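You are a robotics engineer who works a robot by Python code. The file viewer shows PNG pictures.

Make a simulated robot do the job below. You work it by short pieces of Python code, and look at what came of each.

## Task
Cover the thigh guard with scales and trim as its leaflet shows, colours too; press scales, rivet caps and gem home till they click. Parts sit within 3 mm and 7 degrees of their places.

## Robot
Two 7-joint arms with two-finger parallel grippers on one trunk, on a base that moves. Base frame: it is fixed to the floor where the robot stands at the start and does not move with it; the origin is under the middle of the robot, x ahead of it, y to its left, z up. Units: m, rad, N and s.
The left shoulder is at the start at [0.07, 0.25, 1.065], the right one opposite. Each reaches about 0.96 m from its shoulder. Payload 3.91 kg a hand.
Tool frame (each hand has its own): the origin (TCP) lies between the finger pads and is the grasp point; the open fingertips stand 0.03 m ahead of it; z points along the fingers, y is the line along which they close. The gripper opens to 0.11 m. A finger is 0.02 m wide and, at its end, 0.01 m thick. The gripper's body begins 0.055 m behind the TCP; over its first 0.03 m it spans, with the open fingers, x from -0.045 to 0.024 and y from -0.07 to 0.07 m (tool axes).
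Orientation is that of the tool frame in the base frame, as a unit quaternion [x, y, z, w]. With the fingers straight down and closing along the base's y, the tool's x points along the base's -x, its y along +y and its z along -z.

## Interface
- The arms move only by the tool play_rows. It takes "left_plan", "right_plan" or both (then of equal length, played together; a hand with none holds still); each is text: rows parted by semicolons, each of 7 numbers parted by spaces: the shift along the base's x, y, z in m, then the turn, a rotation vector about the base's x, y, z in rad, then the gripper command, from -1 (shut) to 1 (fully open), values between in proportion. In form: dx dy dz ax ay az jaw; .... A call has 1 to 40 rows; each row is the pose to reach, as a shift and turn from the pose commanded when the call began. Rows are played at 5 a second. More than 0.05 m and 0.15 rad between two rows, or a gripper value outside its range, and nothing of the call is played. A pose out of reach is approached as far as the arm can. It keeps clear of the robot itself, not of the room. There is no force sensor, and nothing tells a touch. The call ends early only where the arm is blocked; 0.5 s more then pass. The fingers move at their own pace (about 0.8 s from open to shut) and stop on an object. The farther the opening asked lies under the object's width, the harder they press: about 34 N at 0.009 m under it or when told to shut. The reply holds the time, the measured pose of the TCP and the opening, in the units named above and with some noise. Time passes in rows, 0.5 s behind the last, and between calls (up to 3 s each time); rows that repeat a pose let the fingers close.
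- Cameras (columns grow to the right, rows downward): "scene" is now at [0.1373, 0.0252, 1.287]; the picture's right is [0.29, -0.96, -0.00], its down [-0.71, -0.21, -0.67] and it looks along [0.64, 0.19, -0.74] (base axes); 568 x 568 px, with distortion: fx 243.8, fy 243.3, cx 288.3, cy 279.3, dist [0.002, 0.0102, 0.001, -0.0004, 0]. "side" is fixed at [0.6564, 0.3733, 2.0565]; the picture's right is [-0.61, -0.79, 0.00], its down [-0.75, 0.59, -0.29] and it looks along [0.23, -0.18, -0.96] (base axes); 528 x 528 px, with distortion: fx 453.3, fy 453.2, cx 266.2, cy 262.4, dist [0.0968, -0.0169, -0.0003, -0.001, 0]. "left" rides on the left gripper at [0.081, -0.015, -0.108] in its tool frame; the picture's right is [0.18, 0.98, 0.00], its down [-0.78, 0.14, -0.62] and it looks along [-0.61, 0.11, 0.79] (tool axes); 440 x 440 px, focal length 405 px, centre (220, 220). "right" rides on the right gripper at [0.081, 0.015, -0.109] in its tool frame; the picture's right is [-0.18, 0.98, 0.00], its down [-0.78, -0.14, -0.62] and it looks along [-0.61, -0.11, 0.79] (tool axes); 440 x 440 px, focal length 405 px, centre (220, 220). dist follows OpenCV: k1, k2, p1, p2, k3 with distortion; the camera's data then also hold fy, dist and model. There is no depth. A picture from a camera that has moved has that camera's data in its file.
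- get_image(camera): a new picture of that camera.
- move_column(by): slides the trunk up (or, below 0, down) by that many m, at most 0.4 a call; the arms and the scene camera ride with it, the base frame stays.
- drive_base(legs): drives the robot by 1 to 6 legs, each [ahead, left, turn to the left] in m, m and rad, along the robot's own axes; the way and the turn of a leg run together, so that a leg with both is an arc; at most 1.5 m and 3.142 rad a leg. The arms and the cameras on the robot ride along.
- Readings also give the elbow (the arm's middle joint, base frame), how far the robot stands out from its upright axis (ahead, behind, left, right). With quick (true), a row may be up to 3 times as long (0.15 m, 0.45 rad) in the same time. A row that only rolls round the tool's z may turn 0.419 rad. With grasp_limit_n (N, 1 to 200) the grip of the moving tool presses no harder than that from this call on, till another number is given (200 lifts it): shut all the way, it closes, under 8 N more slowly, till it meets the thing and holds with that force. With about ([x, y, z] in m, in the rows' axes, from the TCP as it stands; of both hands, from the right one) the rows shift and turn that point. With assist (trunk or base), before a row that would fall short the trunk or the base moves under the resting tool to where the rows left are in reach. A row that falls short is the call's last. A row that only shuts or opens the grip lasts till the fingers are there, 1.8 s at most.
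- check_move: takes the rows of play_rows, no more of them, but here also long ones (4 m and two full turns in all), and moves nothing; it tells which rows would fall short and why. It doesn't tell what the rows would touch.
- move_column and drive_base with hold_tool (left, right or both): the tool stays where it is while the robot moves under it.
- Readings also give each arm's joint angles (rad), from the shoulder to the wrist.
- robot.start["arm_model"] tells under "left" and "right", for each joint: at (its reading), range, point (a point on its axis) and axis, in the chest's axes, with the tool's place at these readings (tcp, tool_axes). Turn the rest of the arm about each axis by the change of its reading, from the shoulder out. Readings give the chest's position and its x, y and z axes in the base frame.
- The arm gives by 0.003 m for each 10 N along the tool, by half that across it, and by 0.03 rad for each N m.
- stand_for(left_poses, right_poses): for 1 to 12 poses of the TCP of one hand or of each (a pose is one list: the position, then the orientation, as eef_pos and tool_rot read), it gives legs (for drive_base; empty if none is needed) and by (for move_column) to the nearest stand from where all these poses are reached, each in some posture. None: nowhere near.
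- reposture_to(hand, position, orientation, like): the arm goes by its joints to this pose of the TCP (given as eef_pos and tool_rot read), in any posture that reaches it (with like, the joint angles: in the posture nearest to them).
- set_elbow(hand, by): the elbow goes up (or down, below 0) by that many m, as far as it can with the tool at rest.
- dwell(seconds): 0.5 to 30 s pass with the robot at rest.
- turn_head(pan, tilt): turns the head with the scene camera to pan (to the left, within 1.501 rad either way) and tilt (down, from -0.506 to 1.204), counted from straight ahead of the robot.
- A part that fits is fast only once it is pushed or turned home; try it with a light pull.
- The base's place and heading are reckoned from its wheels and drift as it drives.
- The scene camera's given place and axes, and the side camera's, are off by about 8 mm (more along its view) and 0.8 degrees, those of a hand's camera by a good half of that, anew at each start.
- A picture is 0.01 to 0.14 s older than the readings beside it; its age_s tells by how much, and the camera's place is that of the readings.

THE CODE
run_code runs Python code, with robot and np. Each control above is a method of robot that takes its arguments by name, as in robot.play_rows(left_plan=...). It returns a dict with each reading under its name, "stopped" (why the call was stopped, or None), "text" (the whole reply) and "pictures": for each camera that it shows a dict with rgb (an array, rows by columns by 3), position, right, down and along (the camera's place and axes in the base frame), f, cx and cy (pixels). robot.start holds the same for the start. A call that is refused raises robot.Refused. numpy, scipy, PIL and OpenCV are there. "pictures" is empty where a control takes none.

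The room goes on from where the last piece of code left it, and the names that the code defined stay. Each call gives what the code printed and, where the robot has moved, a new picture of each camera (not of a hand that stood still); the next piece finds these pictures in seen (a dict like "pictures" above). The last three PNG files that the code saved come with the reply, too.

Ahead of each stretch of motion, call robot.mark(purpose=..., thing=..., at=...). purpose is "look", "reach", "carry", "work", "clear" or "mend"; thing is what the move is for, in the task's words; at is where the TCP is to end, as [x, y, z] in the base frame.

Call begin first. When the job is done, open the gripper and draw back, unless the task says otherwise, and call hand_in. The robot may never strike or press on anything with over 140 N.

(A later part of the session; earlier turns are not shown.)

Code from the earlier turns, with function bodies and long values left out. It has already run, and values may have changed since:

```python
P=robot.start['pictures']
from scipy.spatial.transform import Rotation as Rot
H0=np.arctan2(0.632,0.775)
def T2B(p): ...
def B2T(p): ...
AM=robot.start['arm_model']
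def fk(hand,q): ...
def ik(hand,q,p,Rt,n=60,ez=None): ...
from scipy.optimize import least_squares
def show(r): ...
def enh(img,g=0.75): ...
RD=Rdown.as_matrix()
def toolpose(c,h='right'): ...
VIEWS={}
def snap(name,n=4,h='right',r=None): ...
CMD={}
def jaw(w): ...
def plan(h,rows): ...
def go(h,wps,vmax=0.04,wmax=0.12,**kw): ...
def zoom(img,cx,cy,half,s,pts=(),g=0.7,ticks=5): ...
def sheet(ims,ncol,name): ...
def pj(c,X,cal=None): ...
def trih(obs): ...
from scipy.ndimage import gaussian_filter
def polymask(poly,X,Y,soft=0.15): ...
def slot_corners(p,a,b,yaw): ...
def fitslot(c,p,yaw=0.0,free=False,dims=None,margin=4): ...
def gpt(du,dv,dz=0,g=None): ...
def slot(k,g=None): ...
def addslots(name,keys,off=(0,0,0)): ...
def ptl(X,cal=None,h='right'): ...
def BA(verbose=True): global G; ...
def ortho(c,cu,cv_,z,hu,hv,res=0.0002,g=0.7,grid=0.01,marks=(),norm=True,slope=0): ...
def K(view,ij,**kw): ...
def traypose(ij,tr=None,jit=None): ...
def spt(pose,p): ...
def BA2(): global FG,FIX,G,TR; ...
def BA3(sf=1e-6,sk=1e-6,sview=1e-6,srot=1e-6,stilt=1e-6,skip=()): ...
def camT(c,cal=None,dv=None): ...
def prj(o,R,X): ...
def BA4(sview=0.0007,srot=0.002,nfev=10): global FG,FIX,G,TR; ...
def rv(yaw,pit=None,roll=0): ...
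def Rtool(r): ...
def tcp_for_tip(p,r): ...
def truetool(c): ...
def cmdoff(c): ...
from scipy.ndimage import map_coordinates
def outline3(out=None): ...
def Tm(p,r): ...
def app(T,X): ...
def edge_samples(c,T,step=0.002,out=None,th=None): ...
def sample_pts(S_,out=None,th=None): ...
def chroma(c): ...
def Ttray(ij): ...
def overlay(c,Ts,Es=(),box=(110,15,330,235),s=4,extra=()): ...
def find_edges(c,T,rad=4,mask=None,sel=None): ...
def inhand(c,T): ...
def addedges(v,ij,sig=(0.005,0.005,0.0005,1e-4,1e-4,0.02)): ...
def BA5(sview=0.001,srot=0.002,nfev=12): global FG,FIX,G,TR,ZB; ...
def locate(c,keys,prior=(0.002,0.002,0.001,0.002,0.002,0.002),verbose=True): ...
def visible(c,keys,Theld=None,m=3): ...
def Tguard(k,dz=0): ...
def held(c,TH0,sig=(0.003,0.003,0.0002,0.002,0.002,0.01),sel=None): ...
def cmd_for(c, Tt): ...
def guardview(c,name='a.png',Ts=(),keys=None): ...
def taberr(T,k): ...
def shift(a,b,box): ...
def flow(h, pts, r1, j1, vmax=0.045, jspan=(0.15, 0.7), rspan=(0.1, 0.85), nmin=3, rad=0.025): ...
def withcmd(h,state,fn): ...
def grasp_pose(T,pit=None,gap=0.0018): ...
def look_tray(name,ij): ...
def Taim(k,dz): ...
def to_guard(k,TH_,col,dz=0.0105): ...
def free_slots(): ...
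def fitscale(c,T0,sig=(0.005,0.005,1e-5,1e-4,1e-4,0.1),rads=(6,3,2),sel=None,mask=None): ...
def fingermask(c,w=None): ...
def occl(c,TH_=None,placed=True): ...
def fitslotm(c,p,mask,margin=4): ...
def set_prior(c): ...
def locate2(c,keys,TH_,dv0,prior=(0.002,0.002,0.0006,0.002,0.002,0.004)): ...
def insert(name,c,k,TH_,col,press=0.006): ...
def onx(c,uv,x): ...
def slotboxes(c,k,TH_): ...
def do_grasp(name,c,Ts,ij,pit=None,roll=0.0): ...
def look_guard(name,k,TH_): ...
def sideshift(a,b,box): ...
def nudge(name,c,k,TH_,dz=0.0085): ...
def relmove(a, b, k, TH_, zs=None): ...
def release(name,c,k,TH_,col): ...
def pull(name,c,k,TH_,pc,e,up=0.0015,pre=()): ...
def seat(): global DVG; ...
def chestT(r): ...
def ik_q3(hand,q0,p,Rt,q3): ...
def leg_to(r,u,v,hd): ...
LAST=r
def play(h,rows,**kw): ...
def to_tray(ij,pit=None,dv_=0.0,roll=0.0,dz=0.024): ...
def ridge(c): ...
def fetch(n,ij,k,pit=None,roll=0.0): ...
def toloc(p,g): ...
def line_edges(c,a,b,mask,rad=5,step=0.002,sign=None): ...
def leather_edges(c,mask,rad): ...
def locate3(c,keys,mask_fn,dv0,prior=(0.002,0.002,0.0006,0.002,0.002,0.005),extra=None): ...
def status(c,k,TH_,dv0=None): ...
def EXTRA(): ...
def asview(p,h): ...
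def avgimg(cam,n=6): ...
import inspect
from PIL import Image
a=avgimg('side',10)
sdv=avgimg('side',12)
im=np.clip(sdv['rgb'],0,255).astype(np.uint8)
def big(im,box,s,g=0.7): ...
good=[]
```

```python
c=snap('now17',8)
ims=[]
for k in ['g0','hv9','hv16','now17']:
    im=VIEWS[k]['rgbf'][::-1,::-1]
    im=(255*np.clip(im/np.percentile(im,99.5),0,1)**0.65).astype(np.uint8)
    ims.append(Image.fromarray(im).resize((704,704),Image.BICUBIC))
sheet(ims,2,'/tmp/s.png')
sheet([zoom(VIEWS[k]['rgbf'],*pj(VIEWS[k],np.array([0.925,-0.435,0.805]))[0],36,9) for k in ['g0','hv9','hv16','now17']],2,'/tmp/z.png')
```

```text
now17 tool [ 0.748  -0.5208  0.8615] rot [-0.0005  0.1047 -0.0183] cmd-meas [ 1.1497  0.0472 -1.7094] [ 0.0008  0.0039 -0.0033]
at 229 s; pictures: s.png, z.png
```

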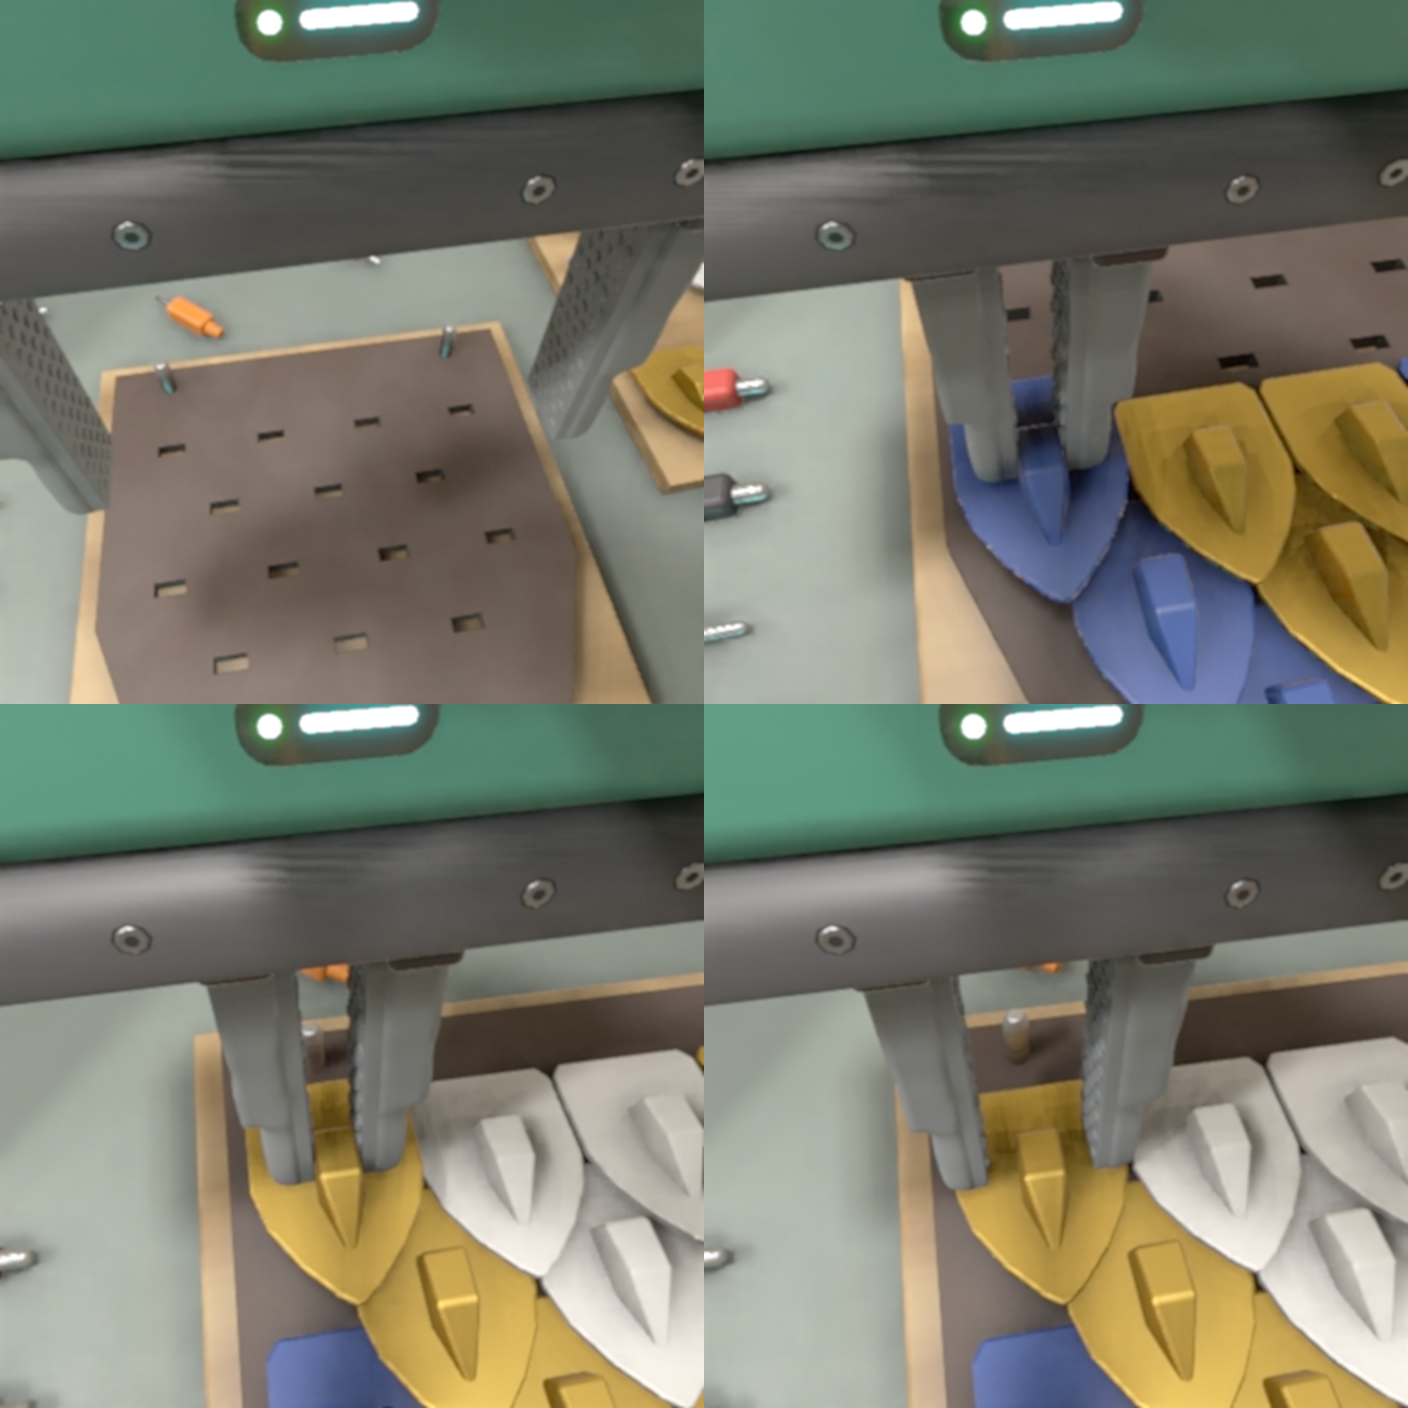

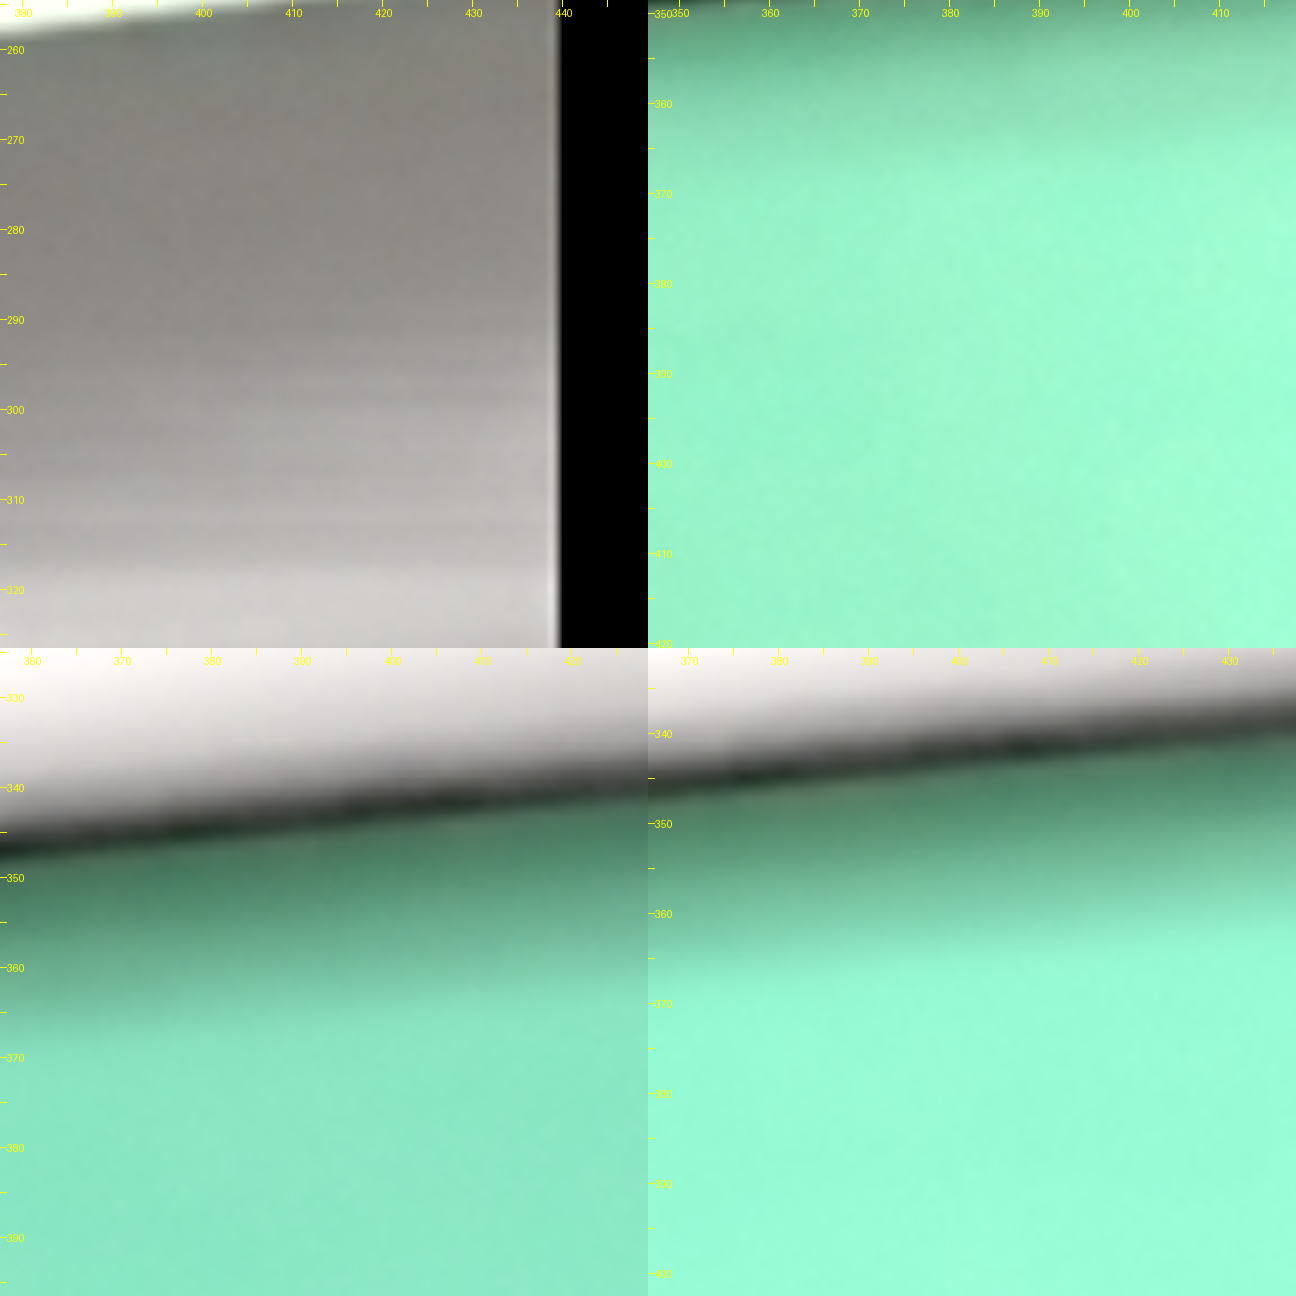

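```python
r=LAST
print(r['text'])
pc0,Rc0=chestT(r);print(pc0,Rc0)
x,y,a=r['robot x, y, heading'];b0=B2T([x,y,0]);hd0=a-H0
def chest_at(u,v,hd,dz=0):
    Rz=Rot.from_euler('z',hd-hd0).as_matrix()
    return np.array([u,v,0])+Rz@(pc0-b0)+[0,0,dz],Rz@Rc0
def simpath(q,ch,poses,n=10,hand='right',verbose=True):
    pc,Rc=ch;q=np.array(q,float);t,R,_,_=fk(hand,q);p0=pc+Rc@t;R0=Rot.from_matrix(Rc@R@RD.T)
    out=[]
    for nm,p,r_ in poses:
        d=(Rot.from_rotvec(r_)*R0.inv()).as_rotvec();mine=9
        for s in np.linspace(0,1,n+1)[1:]:
            pp=p0+s*(np.array(p)-p0);RR=(Rot.from_rotvec(s*d)*R0).as_matrix()@RD
            q,e,pts=ik(hand,q,Rc.T@(pp-pc),Rc.T@RR);mine=min(mine,(pc+Rc@pts[3])[2])
        if verbose:print('%-8s'%nm,'e %.4f'%e,'q',np.round(q,2),'elbow',np.round(pc+Rc@pts[3],3),'wrist',np.round(pc+Rc@pts[5],3),'wrist_ch',np.round(pts[5],3),'elb_ch',np.round(pts[3],3))
        p0=np.array(p);R0=Rot.from_rotvec(r_);out.append(q.copy())
    return out
qR=np.array(r['right_joint angles'])
qlift=simpath(qR,(pc0,Rc0),[('lift',[0.749,-0.521,0.93],rv(0,0.1))])[-1]
for st in [(0.26,-0.16,-0.1),(0.26,-0.235,-0.18)]:
  for sgn in (-1,1):
    print(st,'grasp yaw',sgn*90)
    yg=sgn*np.pi/2;dvg=-0.046*sgn
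    simpath(qlift,chest_at(*st),[('over',[0.619,-0.181+dvg,0.90],rv(yg,0)),('grasp',[0.619,-0.181+dvg,0.837],rv(yg,0)),('up',[0.619,-0.25,0.93],rv(yg,0)),('mid',[0.64,-0.45,0.93],rv(0,0)),('hover',[0.77,-0.588-dvg,0.88],rv(-yg,0)),('seat',[0.77,-0.588-dvg,0.857],rv(-yg,0)),('gem',[0.622,-0.016,0.84],rv(0,0))])
```

```text
time: 226.5
left_eef_pos: [0.7335, 0.5017, 1.2743]
left_tool_rot: [-0.248, 0.969, -0.002, 0.0]
left_grip_width: 0.1098
left_joint angles: [1.763, 0.895, -1.171, 1.991, 1.932, -2.009, 1.203]
left_elbow: [0.4667, 0.7013, 1.304]
right_eef_pos: [0.9084, 0.0682, 0.8622]
right_tool_rot: [-0.326, 0.944, -0.018, -0.049]
right_grip_width: 0.0255
right_joint angles: [0.684, 0.841, -1.093, 2.122, 1.059, -1.712, 0.96]
right_elbow: [0.9225, -0.2881, 1.0341]
right joints allow a turn about the tool's z of: [2.269, -4.014]
trunk travel left (down, up): [-0.68, 0.26]
robot x, y, heading: [0.4421, 0.0571, 0.504]
stands out: [0.521, 0.29, 0.631, 0.617]
chest position: [0.4445, 0.0591, 1.2436]
chest axes: [[0.8768, 0.4809, -0.0033], [-0.4809, 0.8768, -0.0001], [0.0028, 0.0016, 1.0]]
head pan, tilt: [-0.798, 0.951]
[ 0.3818 -0.2351  1.2436] [[ 0.9834  0.1814  0.0032]
 [-0.1814  0.9834 -0.0005]
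 [-0.0033 -0.0001  1.    ]]
lift     e 0.0000 q [ 0.78  0.84 -1.03  2.19  1.19 -1.83  1.  ] elbow [ 0.549 -0.813  1.053] wrist [ 0.768 -0.521  1.119] wrist_ch [ 0.432 -0.211 -0.123] elb_ch [ 0.27  -0.538 -0.19 ]
(0.26, -0.16, -0.1) grasp yaw -90
over     e 0.0088 q [ 0.67  0.13 -1.21  2.    0.75 -2.    2.95] elbow [ 0.551 -0.473  0.935] wrist [ 0.624 -0.141  1.083] wrist_ch [ 0.358  0.055 -0.159] elb_ch [ 0.32  -0.282 -0.308]
grasp    e 0.0000 q [ 0.64  0.16 -1.3   1.92  0.69 -1.88  2.95] elbow [ 0.54  -0.483  0.928] wrist [ 0.619 -0.135  1.027] wrist_ch [ 0.352  0.061 -0.215] elb_ch [ 0.309 -0.293 -0.315]
up       e 0.0000 q [ 0.75  0.41 -1.15  2.23  0.95 -2.    2.98] elbow [ 0.548 -0.584  0.975] wrist [ 0.619 -0.25   1.12 ] wrist_ch [ 0.364 -0.053 -0.122] elb_ch [ 0.328 -0.393 -0.267]
mid      e 0.0000 q [ 0.9   1.03 -1.21  2.28  1.18 -1.61  1.07] elbow [ 0.446 -0.766  1.113] wrist [ 0.64 -0.45  1.12] wrist_ch [ 0.405 -0.25  -0.122] elb_ch [ 0.245 -0.584 -0.13 ]
hover    e 0.0000 q [ 1.02  1.1  -1.29  1.68  1.3  -1.38 -1.11] elbow [ 0.438 -0.779  1.145] wrist [ 0.77  -0.634  1.07 ] wrist_ch [ 0.553 -0.42  -0.172] elb_ch [ 0.237 -0.599 -0.098]
seat     e 0.0000 q [ 0.99  1.09 -1.3   1.65  1.28 -1.34 -1.11] elbow [ 0.44  -0.776  1.137] wrist [ 0.77  -0.634  1.047] wrist_ch [ 0.553 -0.42  -0.195] elb_ch [ 0.239 -0.595 -0.106]
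gem      e 0.0000 q [ 0.7  -0.13 -1.38  1.64  0.7  -1.84  1.45] elbow [ 0.567 -0.373  0.945] wrist [ 0.622 -0.016  1.03 ] wrist_ch [ 0.343  0.18  -0.212] elb_ch [ 0.325 -0.181 -0.297]
(0.26, -0.16, -0.1) grasp yaw 90
over     e 0.0000 q [ 0.94  0.42 -1.42  2.16  1.02 -1.77 -0.03] elbow [ 0.59  -0.591  1.026] wrist [ 0.619 -0.227  1.09 ] wrist_ch [ 0.362 -0.031 -0.152] elb_ch [ 0.37  -0.395 -0.216]
grasp    e 0.0000 q [ 0.87  0.43 -1.5   2.07  0.9  -1.66 -0.09] elbow [ 0.571 -0.594  1.005] wrist [ 0.619 -0.227  1.027] wrist_ch [ 0.362 -0.031 -0.215] elb_ch [ 0.352 -0.4   -0.237]
up       e 0.0000 q [ 0.98  0.48 -1.37  2.23  1.09 -1.8  -0.03] elbow [ 0.589 -0.611  1.043] wrist [ 0.619 -0.25   1.12 ] wrist_ch [ 0.364 -0.053 -0.122] elb_ch [ 0.371 -0.416 -0.199]
mid      e 0.0000 q [ 0.73  0.99 -1.01  2.28  1.13 -1.71  1.03] elbow [ 0.434 -0.755  1.077] wrist [ 0.64 -0.45  1.12] wrist_ch [ 0.405 -0.25  -0.122] elb_ch [ 0.232 -0.575 -0.166]
hover    e 0.0000 q [ 0.67  0.87 -0.81  1.79  1.05 -1.68  2.14] elbow [ 0.451 -0.728  1.041] wrist [ 0.77  -0.542  1.07 ] wrist_ch [ 0.544 -0.329 -0.172] elb_ch [ 0.245 -0.546 -0.202]
seat     e 0.0000 q [ 0.65  0.86 -0.83  1.76  1.02 -1.63  2.13] elbow [ 0.448 -0.724  1.034] wrist [ 0.77  -0.542  1.047] wrist_ch [ 0.544 -0.329 -0.195] elb_ch [ 0.242 -0.543 -0.209]
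gem      e 0.0000 q [ 0.82 -0.11 -1.49  1.64  0.83 -1.76  1.55] elbow [ 0.599 -0.382  0.975] wrist [ 0.622 -0.016  1.03 ] wrist_ch [ 0.343  0.18  -0.212] elb_ch [ 0.357 -0.187 -0.267]
(0.26, -0.235, -0.18) grasp yaw -90
over     e 0.0000 q [ 0.71 -0.13 -1.31  1.79  0.73 -2.    2.98] elbow [ 0.552 -0.471  0.948] wrist [ 0.619 -0.135  1.09 ] wrist_ch [ 0.332  0.163 -0.153] elb_ch [ 0.328 -0.179 -0.294]
grasp    e 0.0000 q [ 0.66 -0.09 -1.37  1.71  0.66 -1.87  2.94] elbow [ 0.536 -0.484  0.933] wrist [ 0.619 -0.135  1.027] wrist_ch [ 0.333  0.163 -0.216] elb_ch [ 0.314 -0.195 -0.309]
up       e 0.0035 q [ 0.8   0.15 -1.26  2.05  0.91 -2.    3.  ] elbow [ 0.56  -0.587  0.971] wrist [ 0.621 -0.253  1.118] wrist_ch [ 0.356  0.048 -0.125] elb_ch [ 0.357 -0.293 -0.271]
mid      e 0.0000 q [ 1.03  0.74 -1.35  2.22  1.16 -1.68  1.23] elbow [ 0.5   -0.792  1.088] wrist [ 0.64 -0.45  1.12] wrist_ch [ 0.41  -0.143 -0.122] elb_ch [ 0.334 -0.504 -0.154]
hover    e 0.0000 q [ 1.16  0.9  -1.47  1.71  1.29 -1.39 -0.94] elbow [ 0.467 -0.834  1.142] wrist [ 0.77  -0.634  1.07 ] wrist_ch [ 0.572 -0.3   -0.172] elb_ch [ 0.309 -0.552 -0.101]
seat     e 0.0000 q [ 1.13  0.89 -1.48  1.68  1.27 -1.35 -0.94] elbow [ 0.468 -0.83   1.132] wrist [ 0.77  -0.634  1.047] wrist_ch [ 0.572 -0.3   -0.195] elb_ch [ 0.31  -0.548 -0.11 ]
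gem      e 0.0000 q [ 0.78 -0.37 -1.5   1.36  0.77 -1.73  1.46] elbow [ 0.566 -0.38   0.985] wrist [ 0.622 -0.016  1.03 ] wrist_ch [ 0.314  0.28  -0.213] elb_ch [ 0.325 -0.087 -0.258]
(0.26, -0.235, -0.18) grasp yaw 90
over     e 0.0000 q [ 0.98  0.15 -1.49  1.98  1.02 -1.78  0.  ] elbow [ 0.603 -0.591  1.024] wrist [ 0.619 -0.227  1.09 ] wrist_ch [ 0.349  0.072 -0.152] elb_ch [ 0.4   -0.289 -0.218]
grasp    e 0.0000 q [ 0.92  0.16 -1.57  1.9   0.92 -1.67 -0.05] elbow [ 0.586 -0.595  1.002] wrist [ 0.619 -0.227  1.027] wrist_ch [ 0.349  0.072 -0.215] elb_ch [ 0.383 -0.296 -0.24 ]
up       e 0.0000 q [ 1.02  0.19 -1.44  2.05  1.08 -1.82  0.01] elbow [ 0.605 -0.611  1.038] wrist [ 0.619 -0.25   1.12 ] wrist_ch [ 0.353  0.05  -0.122] elb_ch [ 0.406 -0.308 -0.204]
mid      e 0.0000 q [ 0.77  0.66 -1.06  2.22  1.04 -1.88  1.13] elbow [ 0.472 -0.764  1.017] wrist [ 0.64 -0.45  1.12] wrist_ch [ 0.41  -0.143 -0.122] elb_ch [ 0.302 -0.482 -0.225]
hover    e 0.0000 q [ 0.66  0.57 -0.77  1.77  0.87 -1.85  2.18] elbow [ 0.466 -0.734  0.982] wrist [ 0.77  -0.542  1.07 ] wrist_ch [ 0.555 -0.21  -0.172] elb_ch [ 0.291 -0.454 -0.261]
seat     e 0.0000 q [ 0.64  0.57 -0.79  1.74  0.84 -1.8   2.16] elbow [ 0.46  -0.732  0.976] wrist [ 0.77  -0.542  1.047] wrist_ch [ 0.555 -0.21  -0.195] elb_ch [ 0.285 -0.453 -0.267]
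gem      e 0.0000 q [ 0.78 -0.37 -1.5   1.36  0.77 -1.73  1.46] elbow [ 0.566 -0.38   0.985] wrist [ 0.622 -0.016  1.03 ] wrist_ch [ 0.314  0.28  -0.213] elb_ch [ 0.325 -0.087 -0.258]
at 229 s; pictures: none, as the robot has not moved
```

```python
robot.mark(purpose='clear',thing='last scale',at=list(map(float,T2B([0.745,-0.521,0.935]))))
r=play('right',flow('right',[[0.749,-0.521,0.89],[0.745,-0.521,0.935]],rv(0.0,0.05),jaw(0.04),jspan=(0.5,1.0),rspan=(0.4,1.0)))
show(r)
c=snap('up17',6)
lg=leg_to(r,0.27,-0.16,-0.10);print(lg)
robot.mark(purpose='reach',thing='trim',at=list(map(float,T2B([0.619,-0.227,0.90]))))
r=robot.drive_base(legs=[lg]);LAST=r;show(r);print(r['text'][:200])
r2=robot.turn_head(pan=-0.35,tilt=0.95)
c=snap('drv17',6)
p,rr=toolpose(c);CMD['right']=[p,rr,CMD['right'][2]];print(CMD)
```

```text
t 229.8 stopped None T [ 0.7428 -0.5226  0.9361] w 0.0398 elbow [ 0.536 -0.821  1.065] q [ 0.78  0.88 -1.02  2.26  1.17 -1.8   1.02] chest z 1.2439
t 229.8 stopped None
left T [ 0.8854 -0.0748  1.2743] rot [-0.0038  0.0013 -0.183 ] w 0.1098 elbow [0.8049 0.2485 1.304 ] q [ 1.76  0.9  -1.17  1.99  1.93 -2.01  1.2 ]
right T [ 0.7428 -0.5226  0.9361] rot [ 0.0029  0.0499 -0.0008] w 0.0398 elbow [ 0.5363 -0.8215  1.0647] q [ 0.78  0.88 -1.02  2.26  1.17 -1.8   1.02]
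up17 tool [ 0.7431 -0.5241  0.9377] rot [ 0.0035  0.0494 -0.0034] cmd-meas [ 1.8653  3.1021 -2.7001] [-0.0035  0.0006  0.0034]
[-0.11816325600942729, 0.059253859535216946, 0.08011127549339636]
t 231.7 stopped None
left T [0.7625 0.0388 1.2737] rot [ 0.   0.  -0.1] w 0.1098 elbow [0.6508 0.3554 1.3029] q [ 1.76  0.9  -1.17  1.99  1.93 -2.01  1.2 ]
right T [ 0.6579 -0.4182  0.9361] rot [-0.0015  0.0494  0.0784] w 0.0398 elbow [ 0.4785 -0.73    1.0598] q [ 0.78  0.88 -1.03  2.25  1.17 -1.8   1.02]
time: 231.7
left_eef_pos: [0.5664, 0.5119, 1.2737]
left_tool_rot: [-0.288, 0.958, 0.0, 0.0]
left_grip_width: 0.1098
left_joint angles: [1.763, 0.895, -1.173, 1.991, 1.932, -2.007, 1.201]
left_elbow: [
drv17 tool [ 0.6593 -0.4179  0.9369] rot [0.0011 0.05   0.0769] cmd-meas [  85.6699 -103.1196   -1.8615] [-0.0011  0.     -0.0769]
{'right': [array([ 0.6593, -0.4179,  0.9369]), array([0.0011, 0.05  , 0.0769]), -0.2727272727272727]}
at 234 s; pictures: scene, right, left, side
```

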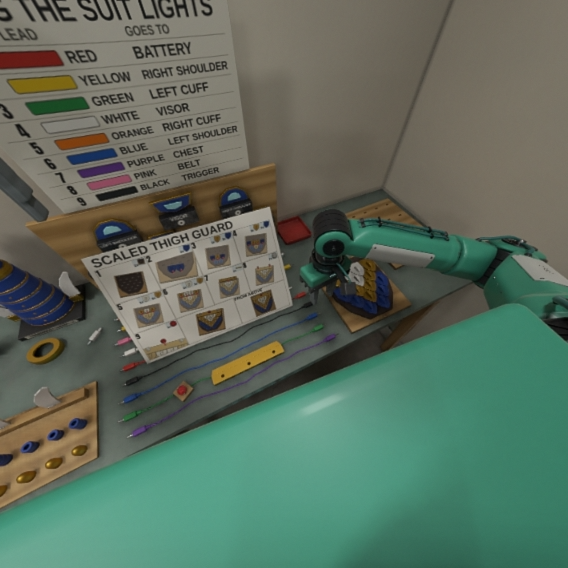

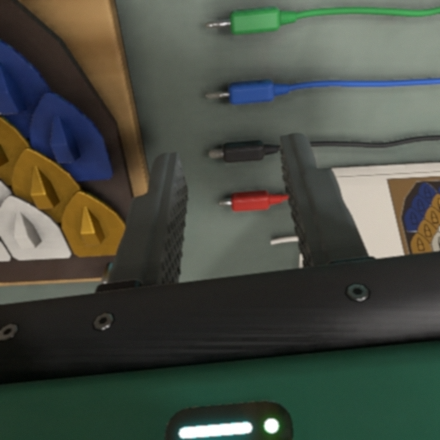

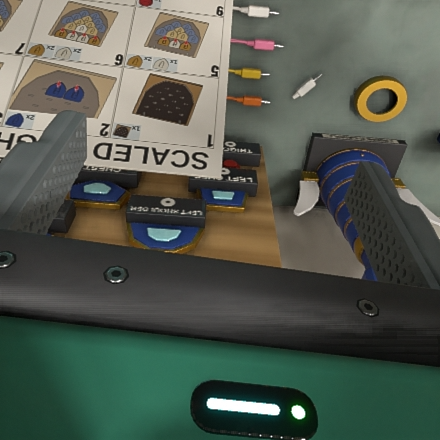

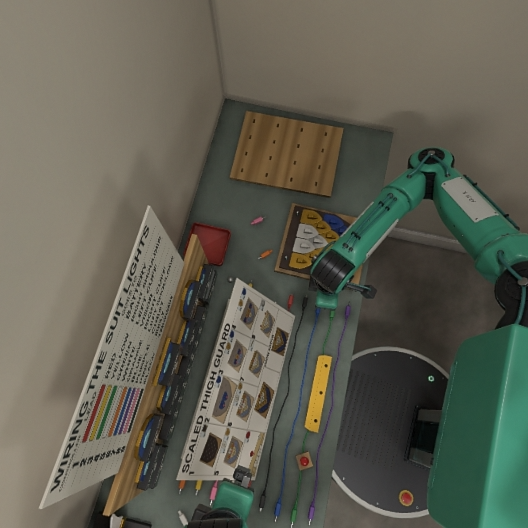

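```python
SC2=avgimg('scene',14);LF2=avgimg('left',10)
big(SC2['rgb'],(0,160,340,520),4,0.65).save('/tmp/b1.png')
big(SC2['rgb'],(200,180,440,380),5,0.65).save('/tmp/b2.png')
big(LF2['rgb'][::-1,::-1],(0,160,440,440),3,0.7).save('/tmp/b3.png')
```

```text
at 234 s; pictures: b1.png, b2.png, b3.png
```

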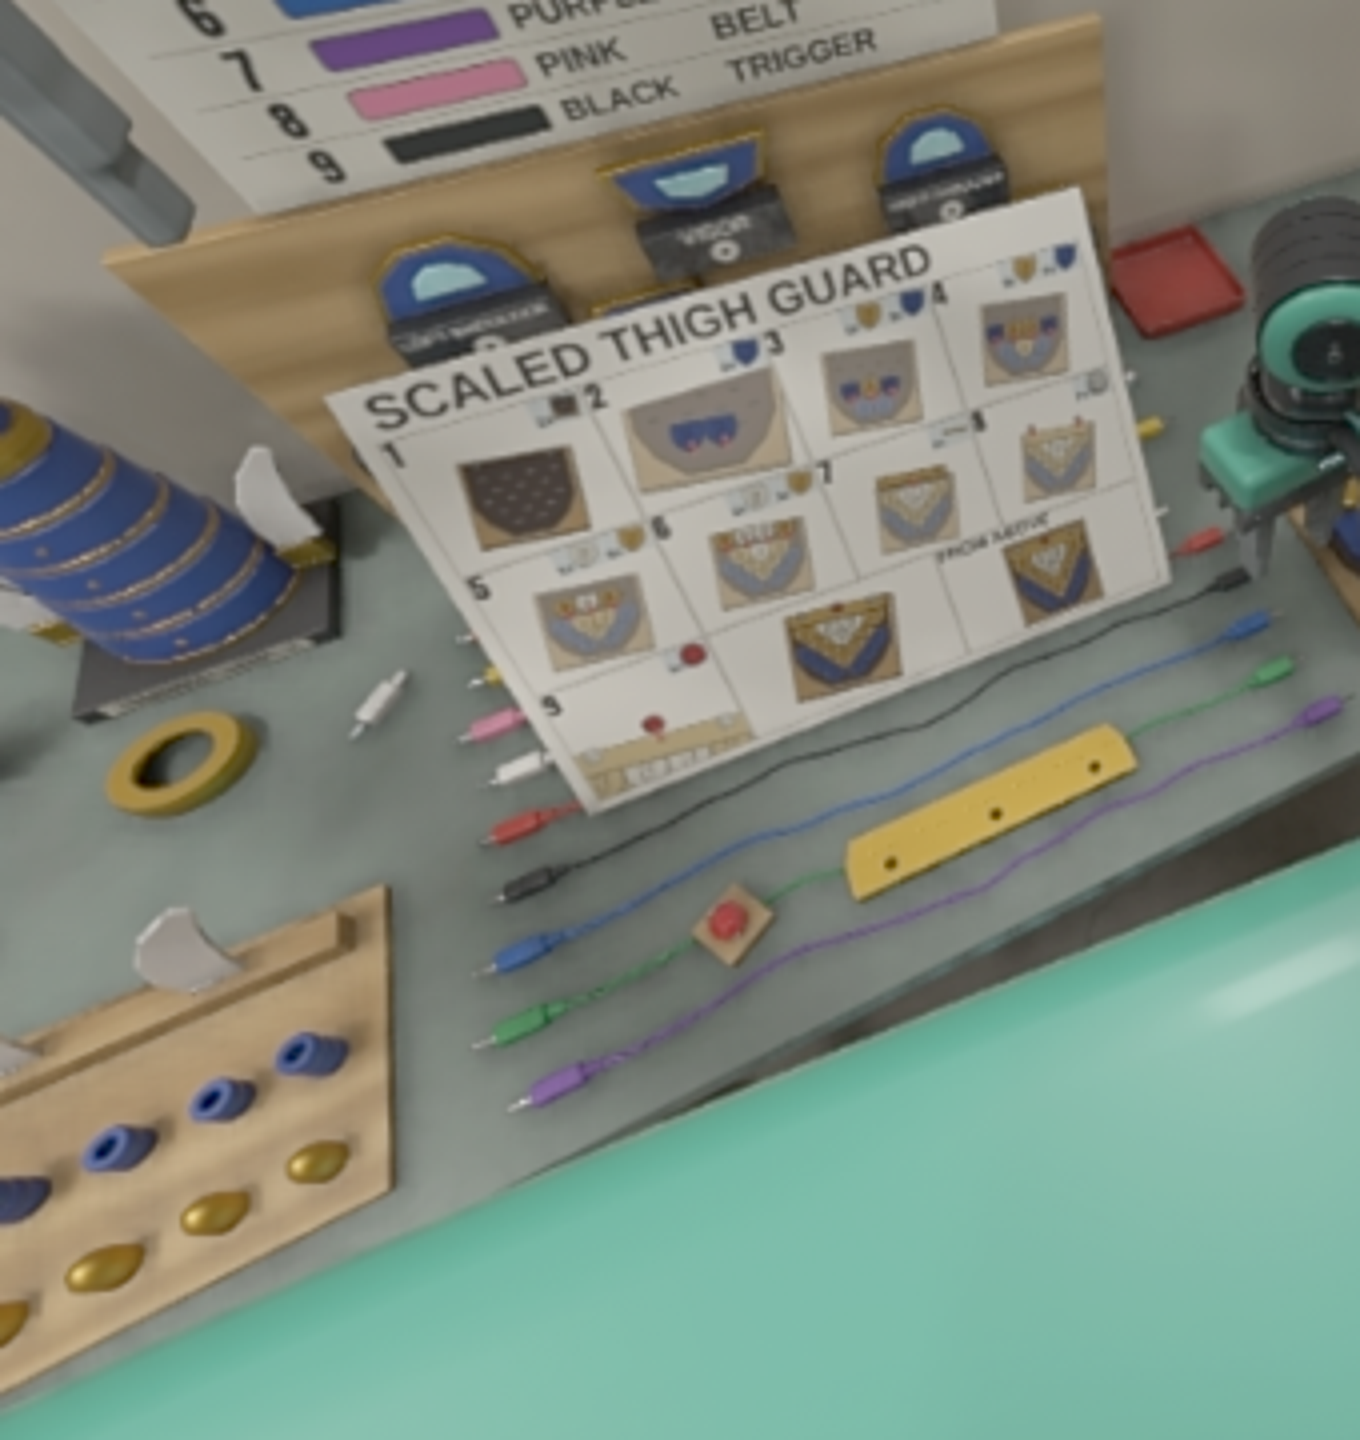

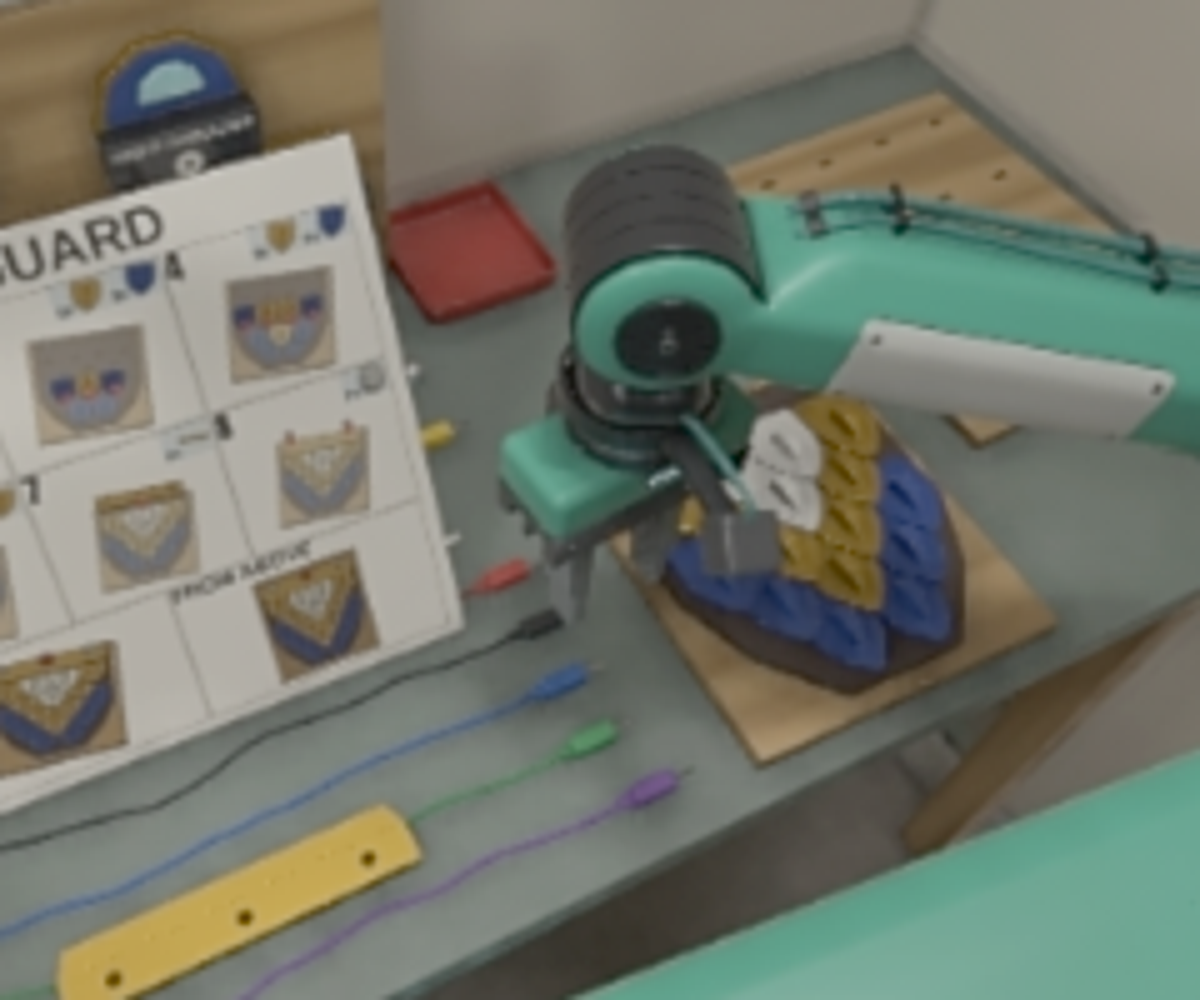

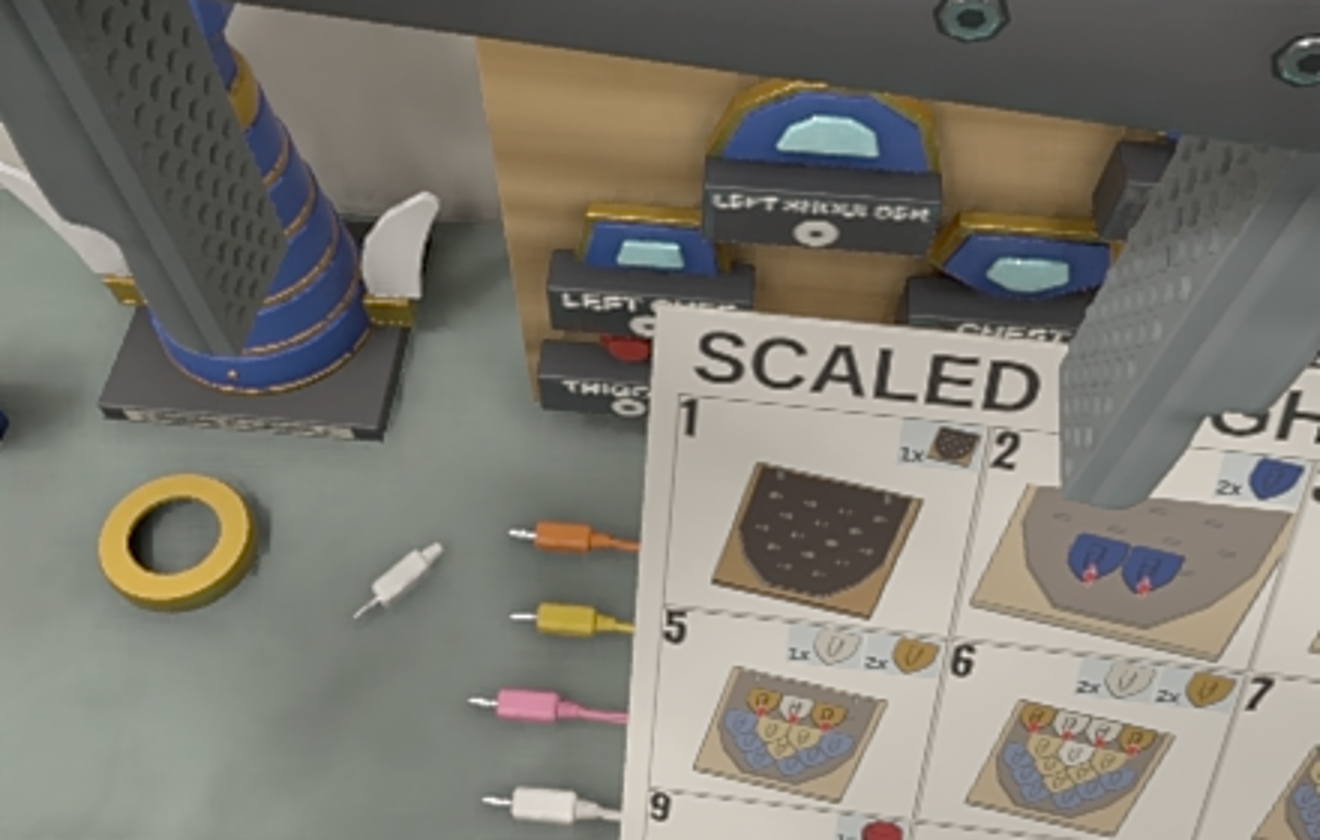

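```python
rows=flow('right',[[0.630,-0.30,0.925],[0.619,-0.227,0.895]],rv(np.pi/2,0),jaw(0.062),rspan=(0.0,0.95))
ck=robot.check_move(right_plan=plan('right',rows));print(ck['text'][:400],len(rows))
robot.mark(purpose='reach',thing='trim',at=list(map(float,T2B([0.619,-0.227,0.837]))))
r=play('right',rows);show(r)
c=snap('tr0',8)
ortho(c,0.619,-0.195,0.812,0.045,0.10,res=0.00015).save('/tmp/o.png')
Image.fromarray(enh(c['rgb']) if False else c['rgb']).resize((1100,1100),Image.BICUBIC).save('/tmp/r.png')
```

```text
every row is in reach 12
t 236.5 stopped None T [ 0.6184 -0.226   0.8953] w 0.0618 elbow [ 0.612 -0.593  1.046] q [ 1.    0.43 -1.52  2.19  1.03 -1.72  0.04] chest z 1.2442
t 236.5 stopped None
left T [0.7623 0.0395 1.2747] rot [ 0.   0.  -0.1] w 0.1098 elbow [0.6523 0.3544 1.3011] q [ 1.76  0.9  -1.17  1.99  1.93 -2.01  1.2 ]
right T [ 0.6184 -0.226   0.8953] rot [-0.0021  0.0007  1.5749] w 0.0618 elbow [ 0.6118 -0.5931  1.0461] q [ 1.    0.43 -1.52  2.19  1.03 -1.72  0.04]
tr0 tool [ 0.6175 -0.2246  0.8957] rot [-0.0016 -0.0006  1.5734] cmd-meas [ 1.4642 -2.4231 -0.6971] [ 0.0016  0.0006 -0.0026]
at 236 s; pictures: scene, right, side, o.png, r.png
```

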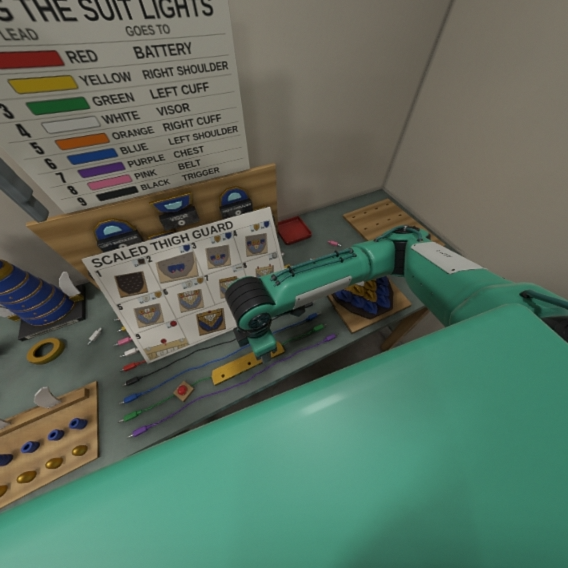

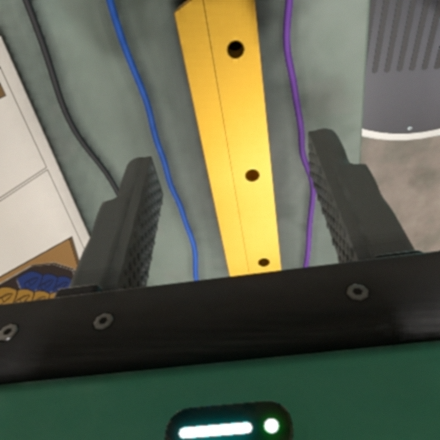

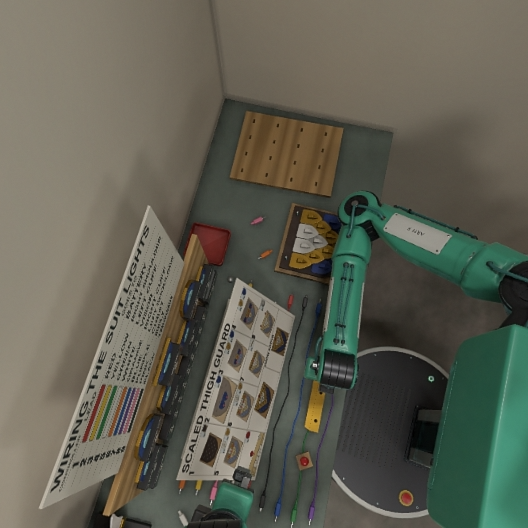

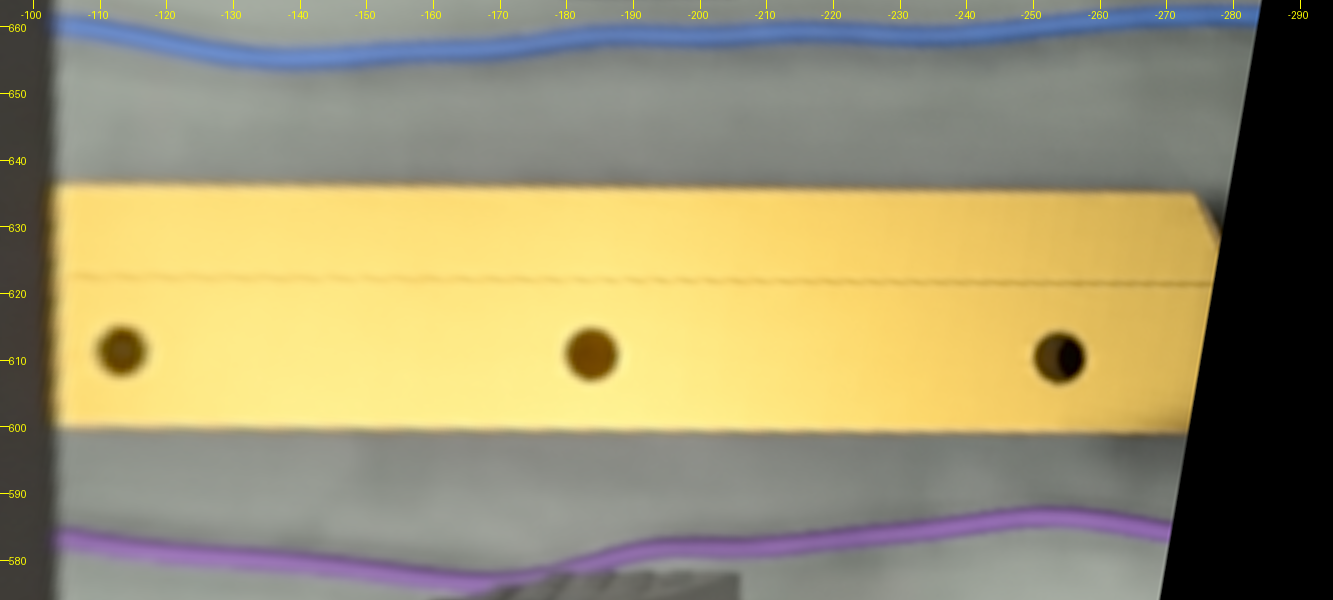

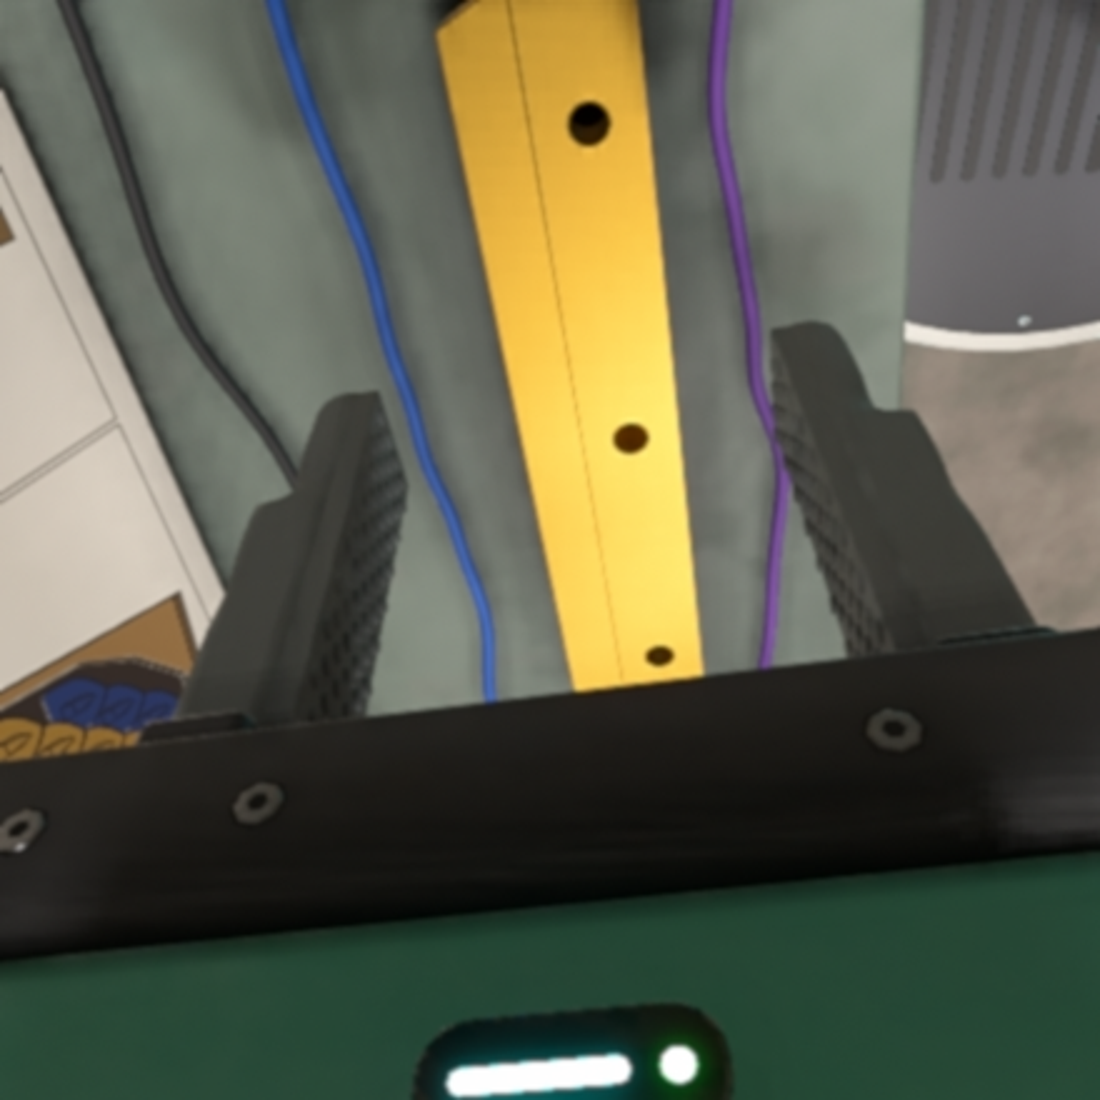

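```python
def edge_on_normal(img,p,n,half=4.0,pol=0):
    s=np.arange(-half-2,half+2.01,0.25);pts=p[None]+s[:,None]*n[None]
    if pts.min()<1 or pts.max()>438:return None
    t=np.array([-n[1],n[0]])
    pr=np.mean([map_coordinates(img,[(pts+k*t)[:,1],(pts+k*t)[:,0]],order=1) for k in (-1,0,1)],0)
    g=np.gradient(gaussian_filter(pr,2.0))*4
    g=np.abs(g) if pol==0 else g*pol
    i=8+np.argmax(g[8:-8])
    if i<=8 or i>=len(s)-9:return None
    lo,hi=max(i-6,0),min(i+7,len(s));w=np.clip(g[lo:hi]-0.4*g[i],0,None)
    if w.sum()<=0:return None
    return (s[lo:hi]*w).sum()/w.sum(),g[i]
TD=dict(a=0.0113,b=-0.0252,r=0.0039,s=0.070)
def trim_samples(td):
    S_=[]
    for y in np.arange(-0.088,0.0881,0.002):
        S_.append(([td['a'],y,0],[1,0,0],'a'));S_.append(([td['b'],y,0],[-1,0,0],'b'))
    for k in (-1,0,1):
        for a in np.linspace(0,2*np.pi,20,endpoint=False):
            n=np.array([np.cos(a),np.sin(a),0]);S_.append((np.array([0,k*td['s'],0])+td['r']*n,-n,'h%d'%k))
    return np.array([s[0] for s in S_],float),np.array([s[1] for s in S_],float),np.array([s[2] for s in S_])
def gold(c):
    f=c['rgbf'];return (f[...,0]-f[...,2])*0.7+0.3*f[...,0]
def fittrim(c,T,free_dims=False,prior=(0.01,0.01,0.002,0.01,0.01,0.1),its=4,half0=7,useb=True,T0=None):
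    img=gold(c);m=fingermask(c) if True else None;td=dict(TD);T0=T.copy() if T0 is None else T0
    for it in range(its):
        X,N,lab=trim_samples(td);uv=pj(c,app(T,X));uv2=pj(c,app(T,X+N*1e-4));tn=np.cross([0,0,1],N);uv3=pj(c,app(T,X+tn*1e-4))
        tt=(uv3-uv);tt/=np.linalg.norm(tt,axis=1)[:,None];nn=np.c_[-tt[:,1],tt[:,0]];nn*=np.sign(((uv2-uv)*nn).sum(1))[:,None]
        idx=[];ob=[]
        for i in range(len(X)):
            x,y=np.round(uv[i]).astype(int)
            if not(3<x<436 and 3<y<436) or m[y,x]:continue
            if lab[i]=='b' and not useb:continue
            e=edge_on_normal(img,uv[i],nn[i],half0 if it==0 else 2.5,-1)
            if e is None or e[1]<6:continue
            idx.append(i);ob.append(uv[i]+e[0]*nn[i])
        idx=np.array(idx);ob=np.array(ob)
        def mk(x): 
            Tn=T0.copy();Tn[:3,:3]=Rot.from_rotvec(x[3:6]).as_matrix()@T0[:3,:3];Tn[:3,3]+=x[:3];return Tn
        def res(x):
            t2=dict(TD)
            if free_dims:t2.update(a=x[6],b=x[7],r=x[8])
            X2=trim_samples(t2)[0][idx]
            return np.r_[((pj(c,app(mk(x),X2))-ob)*nn[idx]).sum(1)/0.3,x[:6]/np.array(prior)]
        x0=np.zeros(6) if not free_dims else np.r_[np.zeros(6),td['a'],td['b'],td['r']]
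        s=least_squares(res,x0,loss='soft_l1',x_scale=1e-3);T=mk(s.x)
        if free_dims:td.update(a=s.x[6],b=s.x[7],r=s.x[8])
    rs=s.fun[:-6]*0.3
    print('trim',np.round(T[:3,3],5),'rot',np.round(Rot.from_matrix(T[:3,:3]).as_euler('ZYX'),4),'rms %.2f'%rs.std(),{l:int((lab[idx]==l).sum()) for l in set(lab)},{k:round(float(v),5) for k,v in td.items()} if free_dims else '')
    return T,td,ob
c=VIEWS['tr0']
T0_=Tm([0.6108,-0.1838,0.812],[0,0,np.pi-0.007])
Ttr,td,ob=fittrim(c,T0_,True)
m=fingermask(c);print(m.dtype,m.mean())
```

```text
trim [ 0.6108 -0.1836  0.8117] rot [ 3.1353  0.0013 -0.0102] rms 0.14 {np.str_('h1'): 20, np.str_('h0'): 20, np.str_('a'): 82, np.str_('h-1'): 20, np.str_('b'): 84} {'a': 0.01128, 'b': -0.02503, 'r': 0.00377, 's': 0.07}
bool 0.47288739669421487
at 236 s; pictures: none, as the robot has not moved
```

```python
TD.update(a=0.0113,b=-0.0250,r=0.00378)
c=VIEWS['tr0']
yawt=Rot.from_matrix(Ttr[:3,:3]).as_euler('ZYX')[0]
Tflat=Tm(Ttr[:3,3],[0,0,yawt]);Tflat[2,3]=0.812
pg=app(Tflat,np.array([[-0.00685,0.046,0.0297-0.0052]]))[0]
Tt=Tm(pg,Rtool(rv(yawt-np.pi/2,0)))
pc,rc_=cmd_for(c,Tt);print(pg,pc,rc_,truetool(c)[0])
r=play('right',flow('right',[pc+[0,0,0.02],pc],rc_,jaw(0.046),jspan=(0,0.6),rspan=(0,0.6),nmin=4));show(r)
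c=snap('tr1',6)
T1_,_,_=fittrim(c,Ttr,False)
p,R=truetool(c);Tto=Tm(p,R);print('tool in trim',np.round(np.linalg.inv(T1_)@Tto,4))
```

```text
[ 0.6173 -0.2297  0.8365] [ 0.6188 -0.2321  0.8358] [0.0016 0.0006 1.5618] [ 0.6175 -0.2246  0.8957]
t 237.6 stopped None T [ 0.6165 -0.2326  0.8367] w 0.0455 elbow [ 0.591 -0.6    1.024] q [ 0.92  0.46 -1.59  2.12  0.92 -1.62 -0.01] chest z 1.2442
t 237.6 stopped None
left T [0.7624 0.0395 1.2747] rot [ 0.   0.  -0.1] w 0.1098 elbow [0.6523 0.3544 1.3011] q [ 1.76  0.9  -1.17  1.99  1.93 -2.01  1.2 ]
right T [ 0.6165 -0.2326  0.8367] rot [-0.0013  0.0028  1.566 ] w 0.0455 elbow [ 0.5911 -0.6002  1.0245] q [ 0.92  0.46 -1.59  2.12  0.92 -1.62 -0.01]
tr1 tool [ 0.6162 -0.2321  0.8371] rot [-0.0005  0.0042  1.5662] cmd-meas [ 2.6386 -0.0043 -1.3424] [ 0.0021 -0.0037 -0.0043]
trim [ 0.6111 -0.1842  0.8132] rot [ 3.1369 -0.0131 -0.0103] rms 0.24 {np.str_('h1'): 20, np.str_('h0'): 20, np.str_('a'): 49, np.str_('h-1'): 0, np.str_('b'): 49} 
tool in trim [[-0.      0.9999 -0.0107 -0.0049]
 [ 0.9999  0.0002  0.0134  0.0476]
 [ 0.0134 -0.0107 -0.9999  0.0245]
 [ 0.      0.      0.      1.    ]]
at 238 s; pictures: scene, right, side
```

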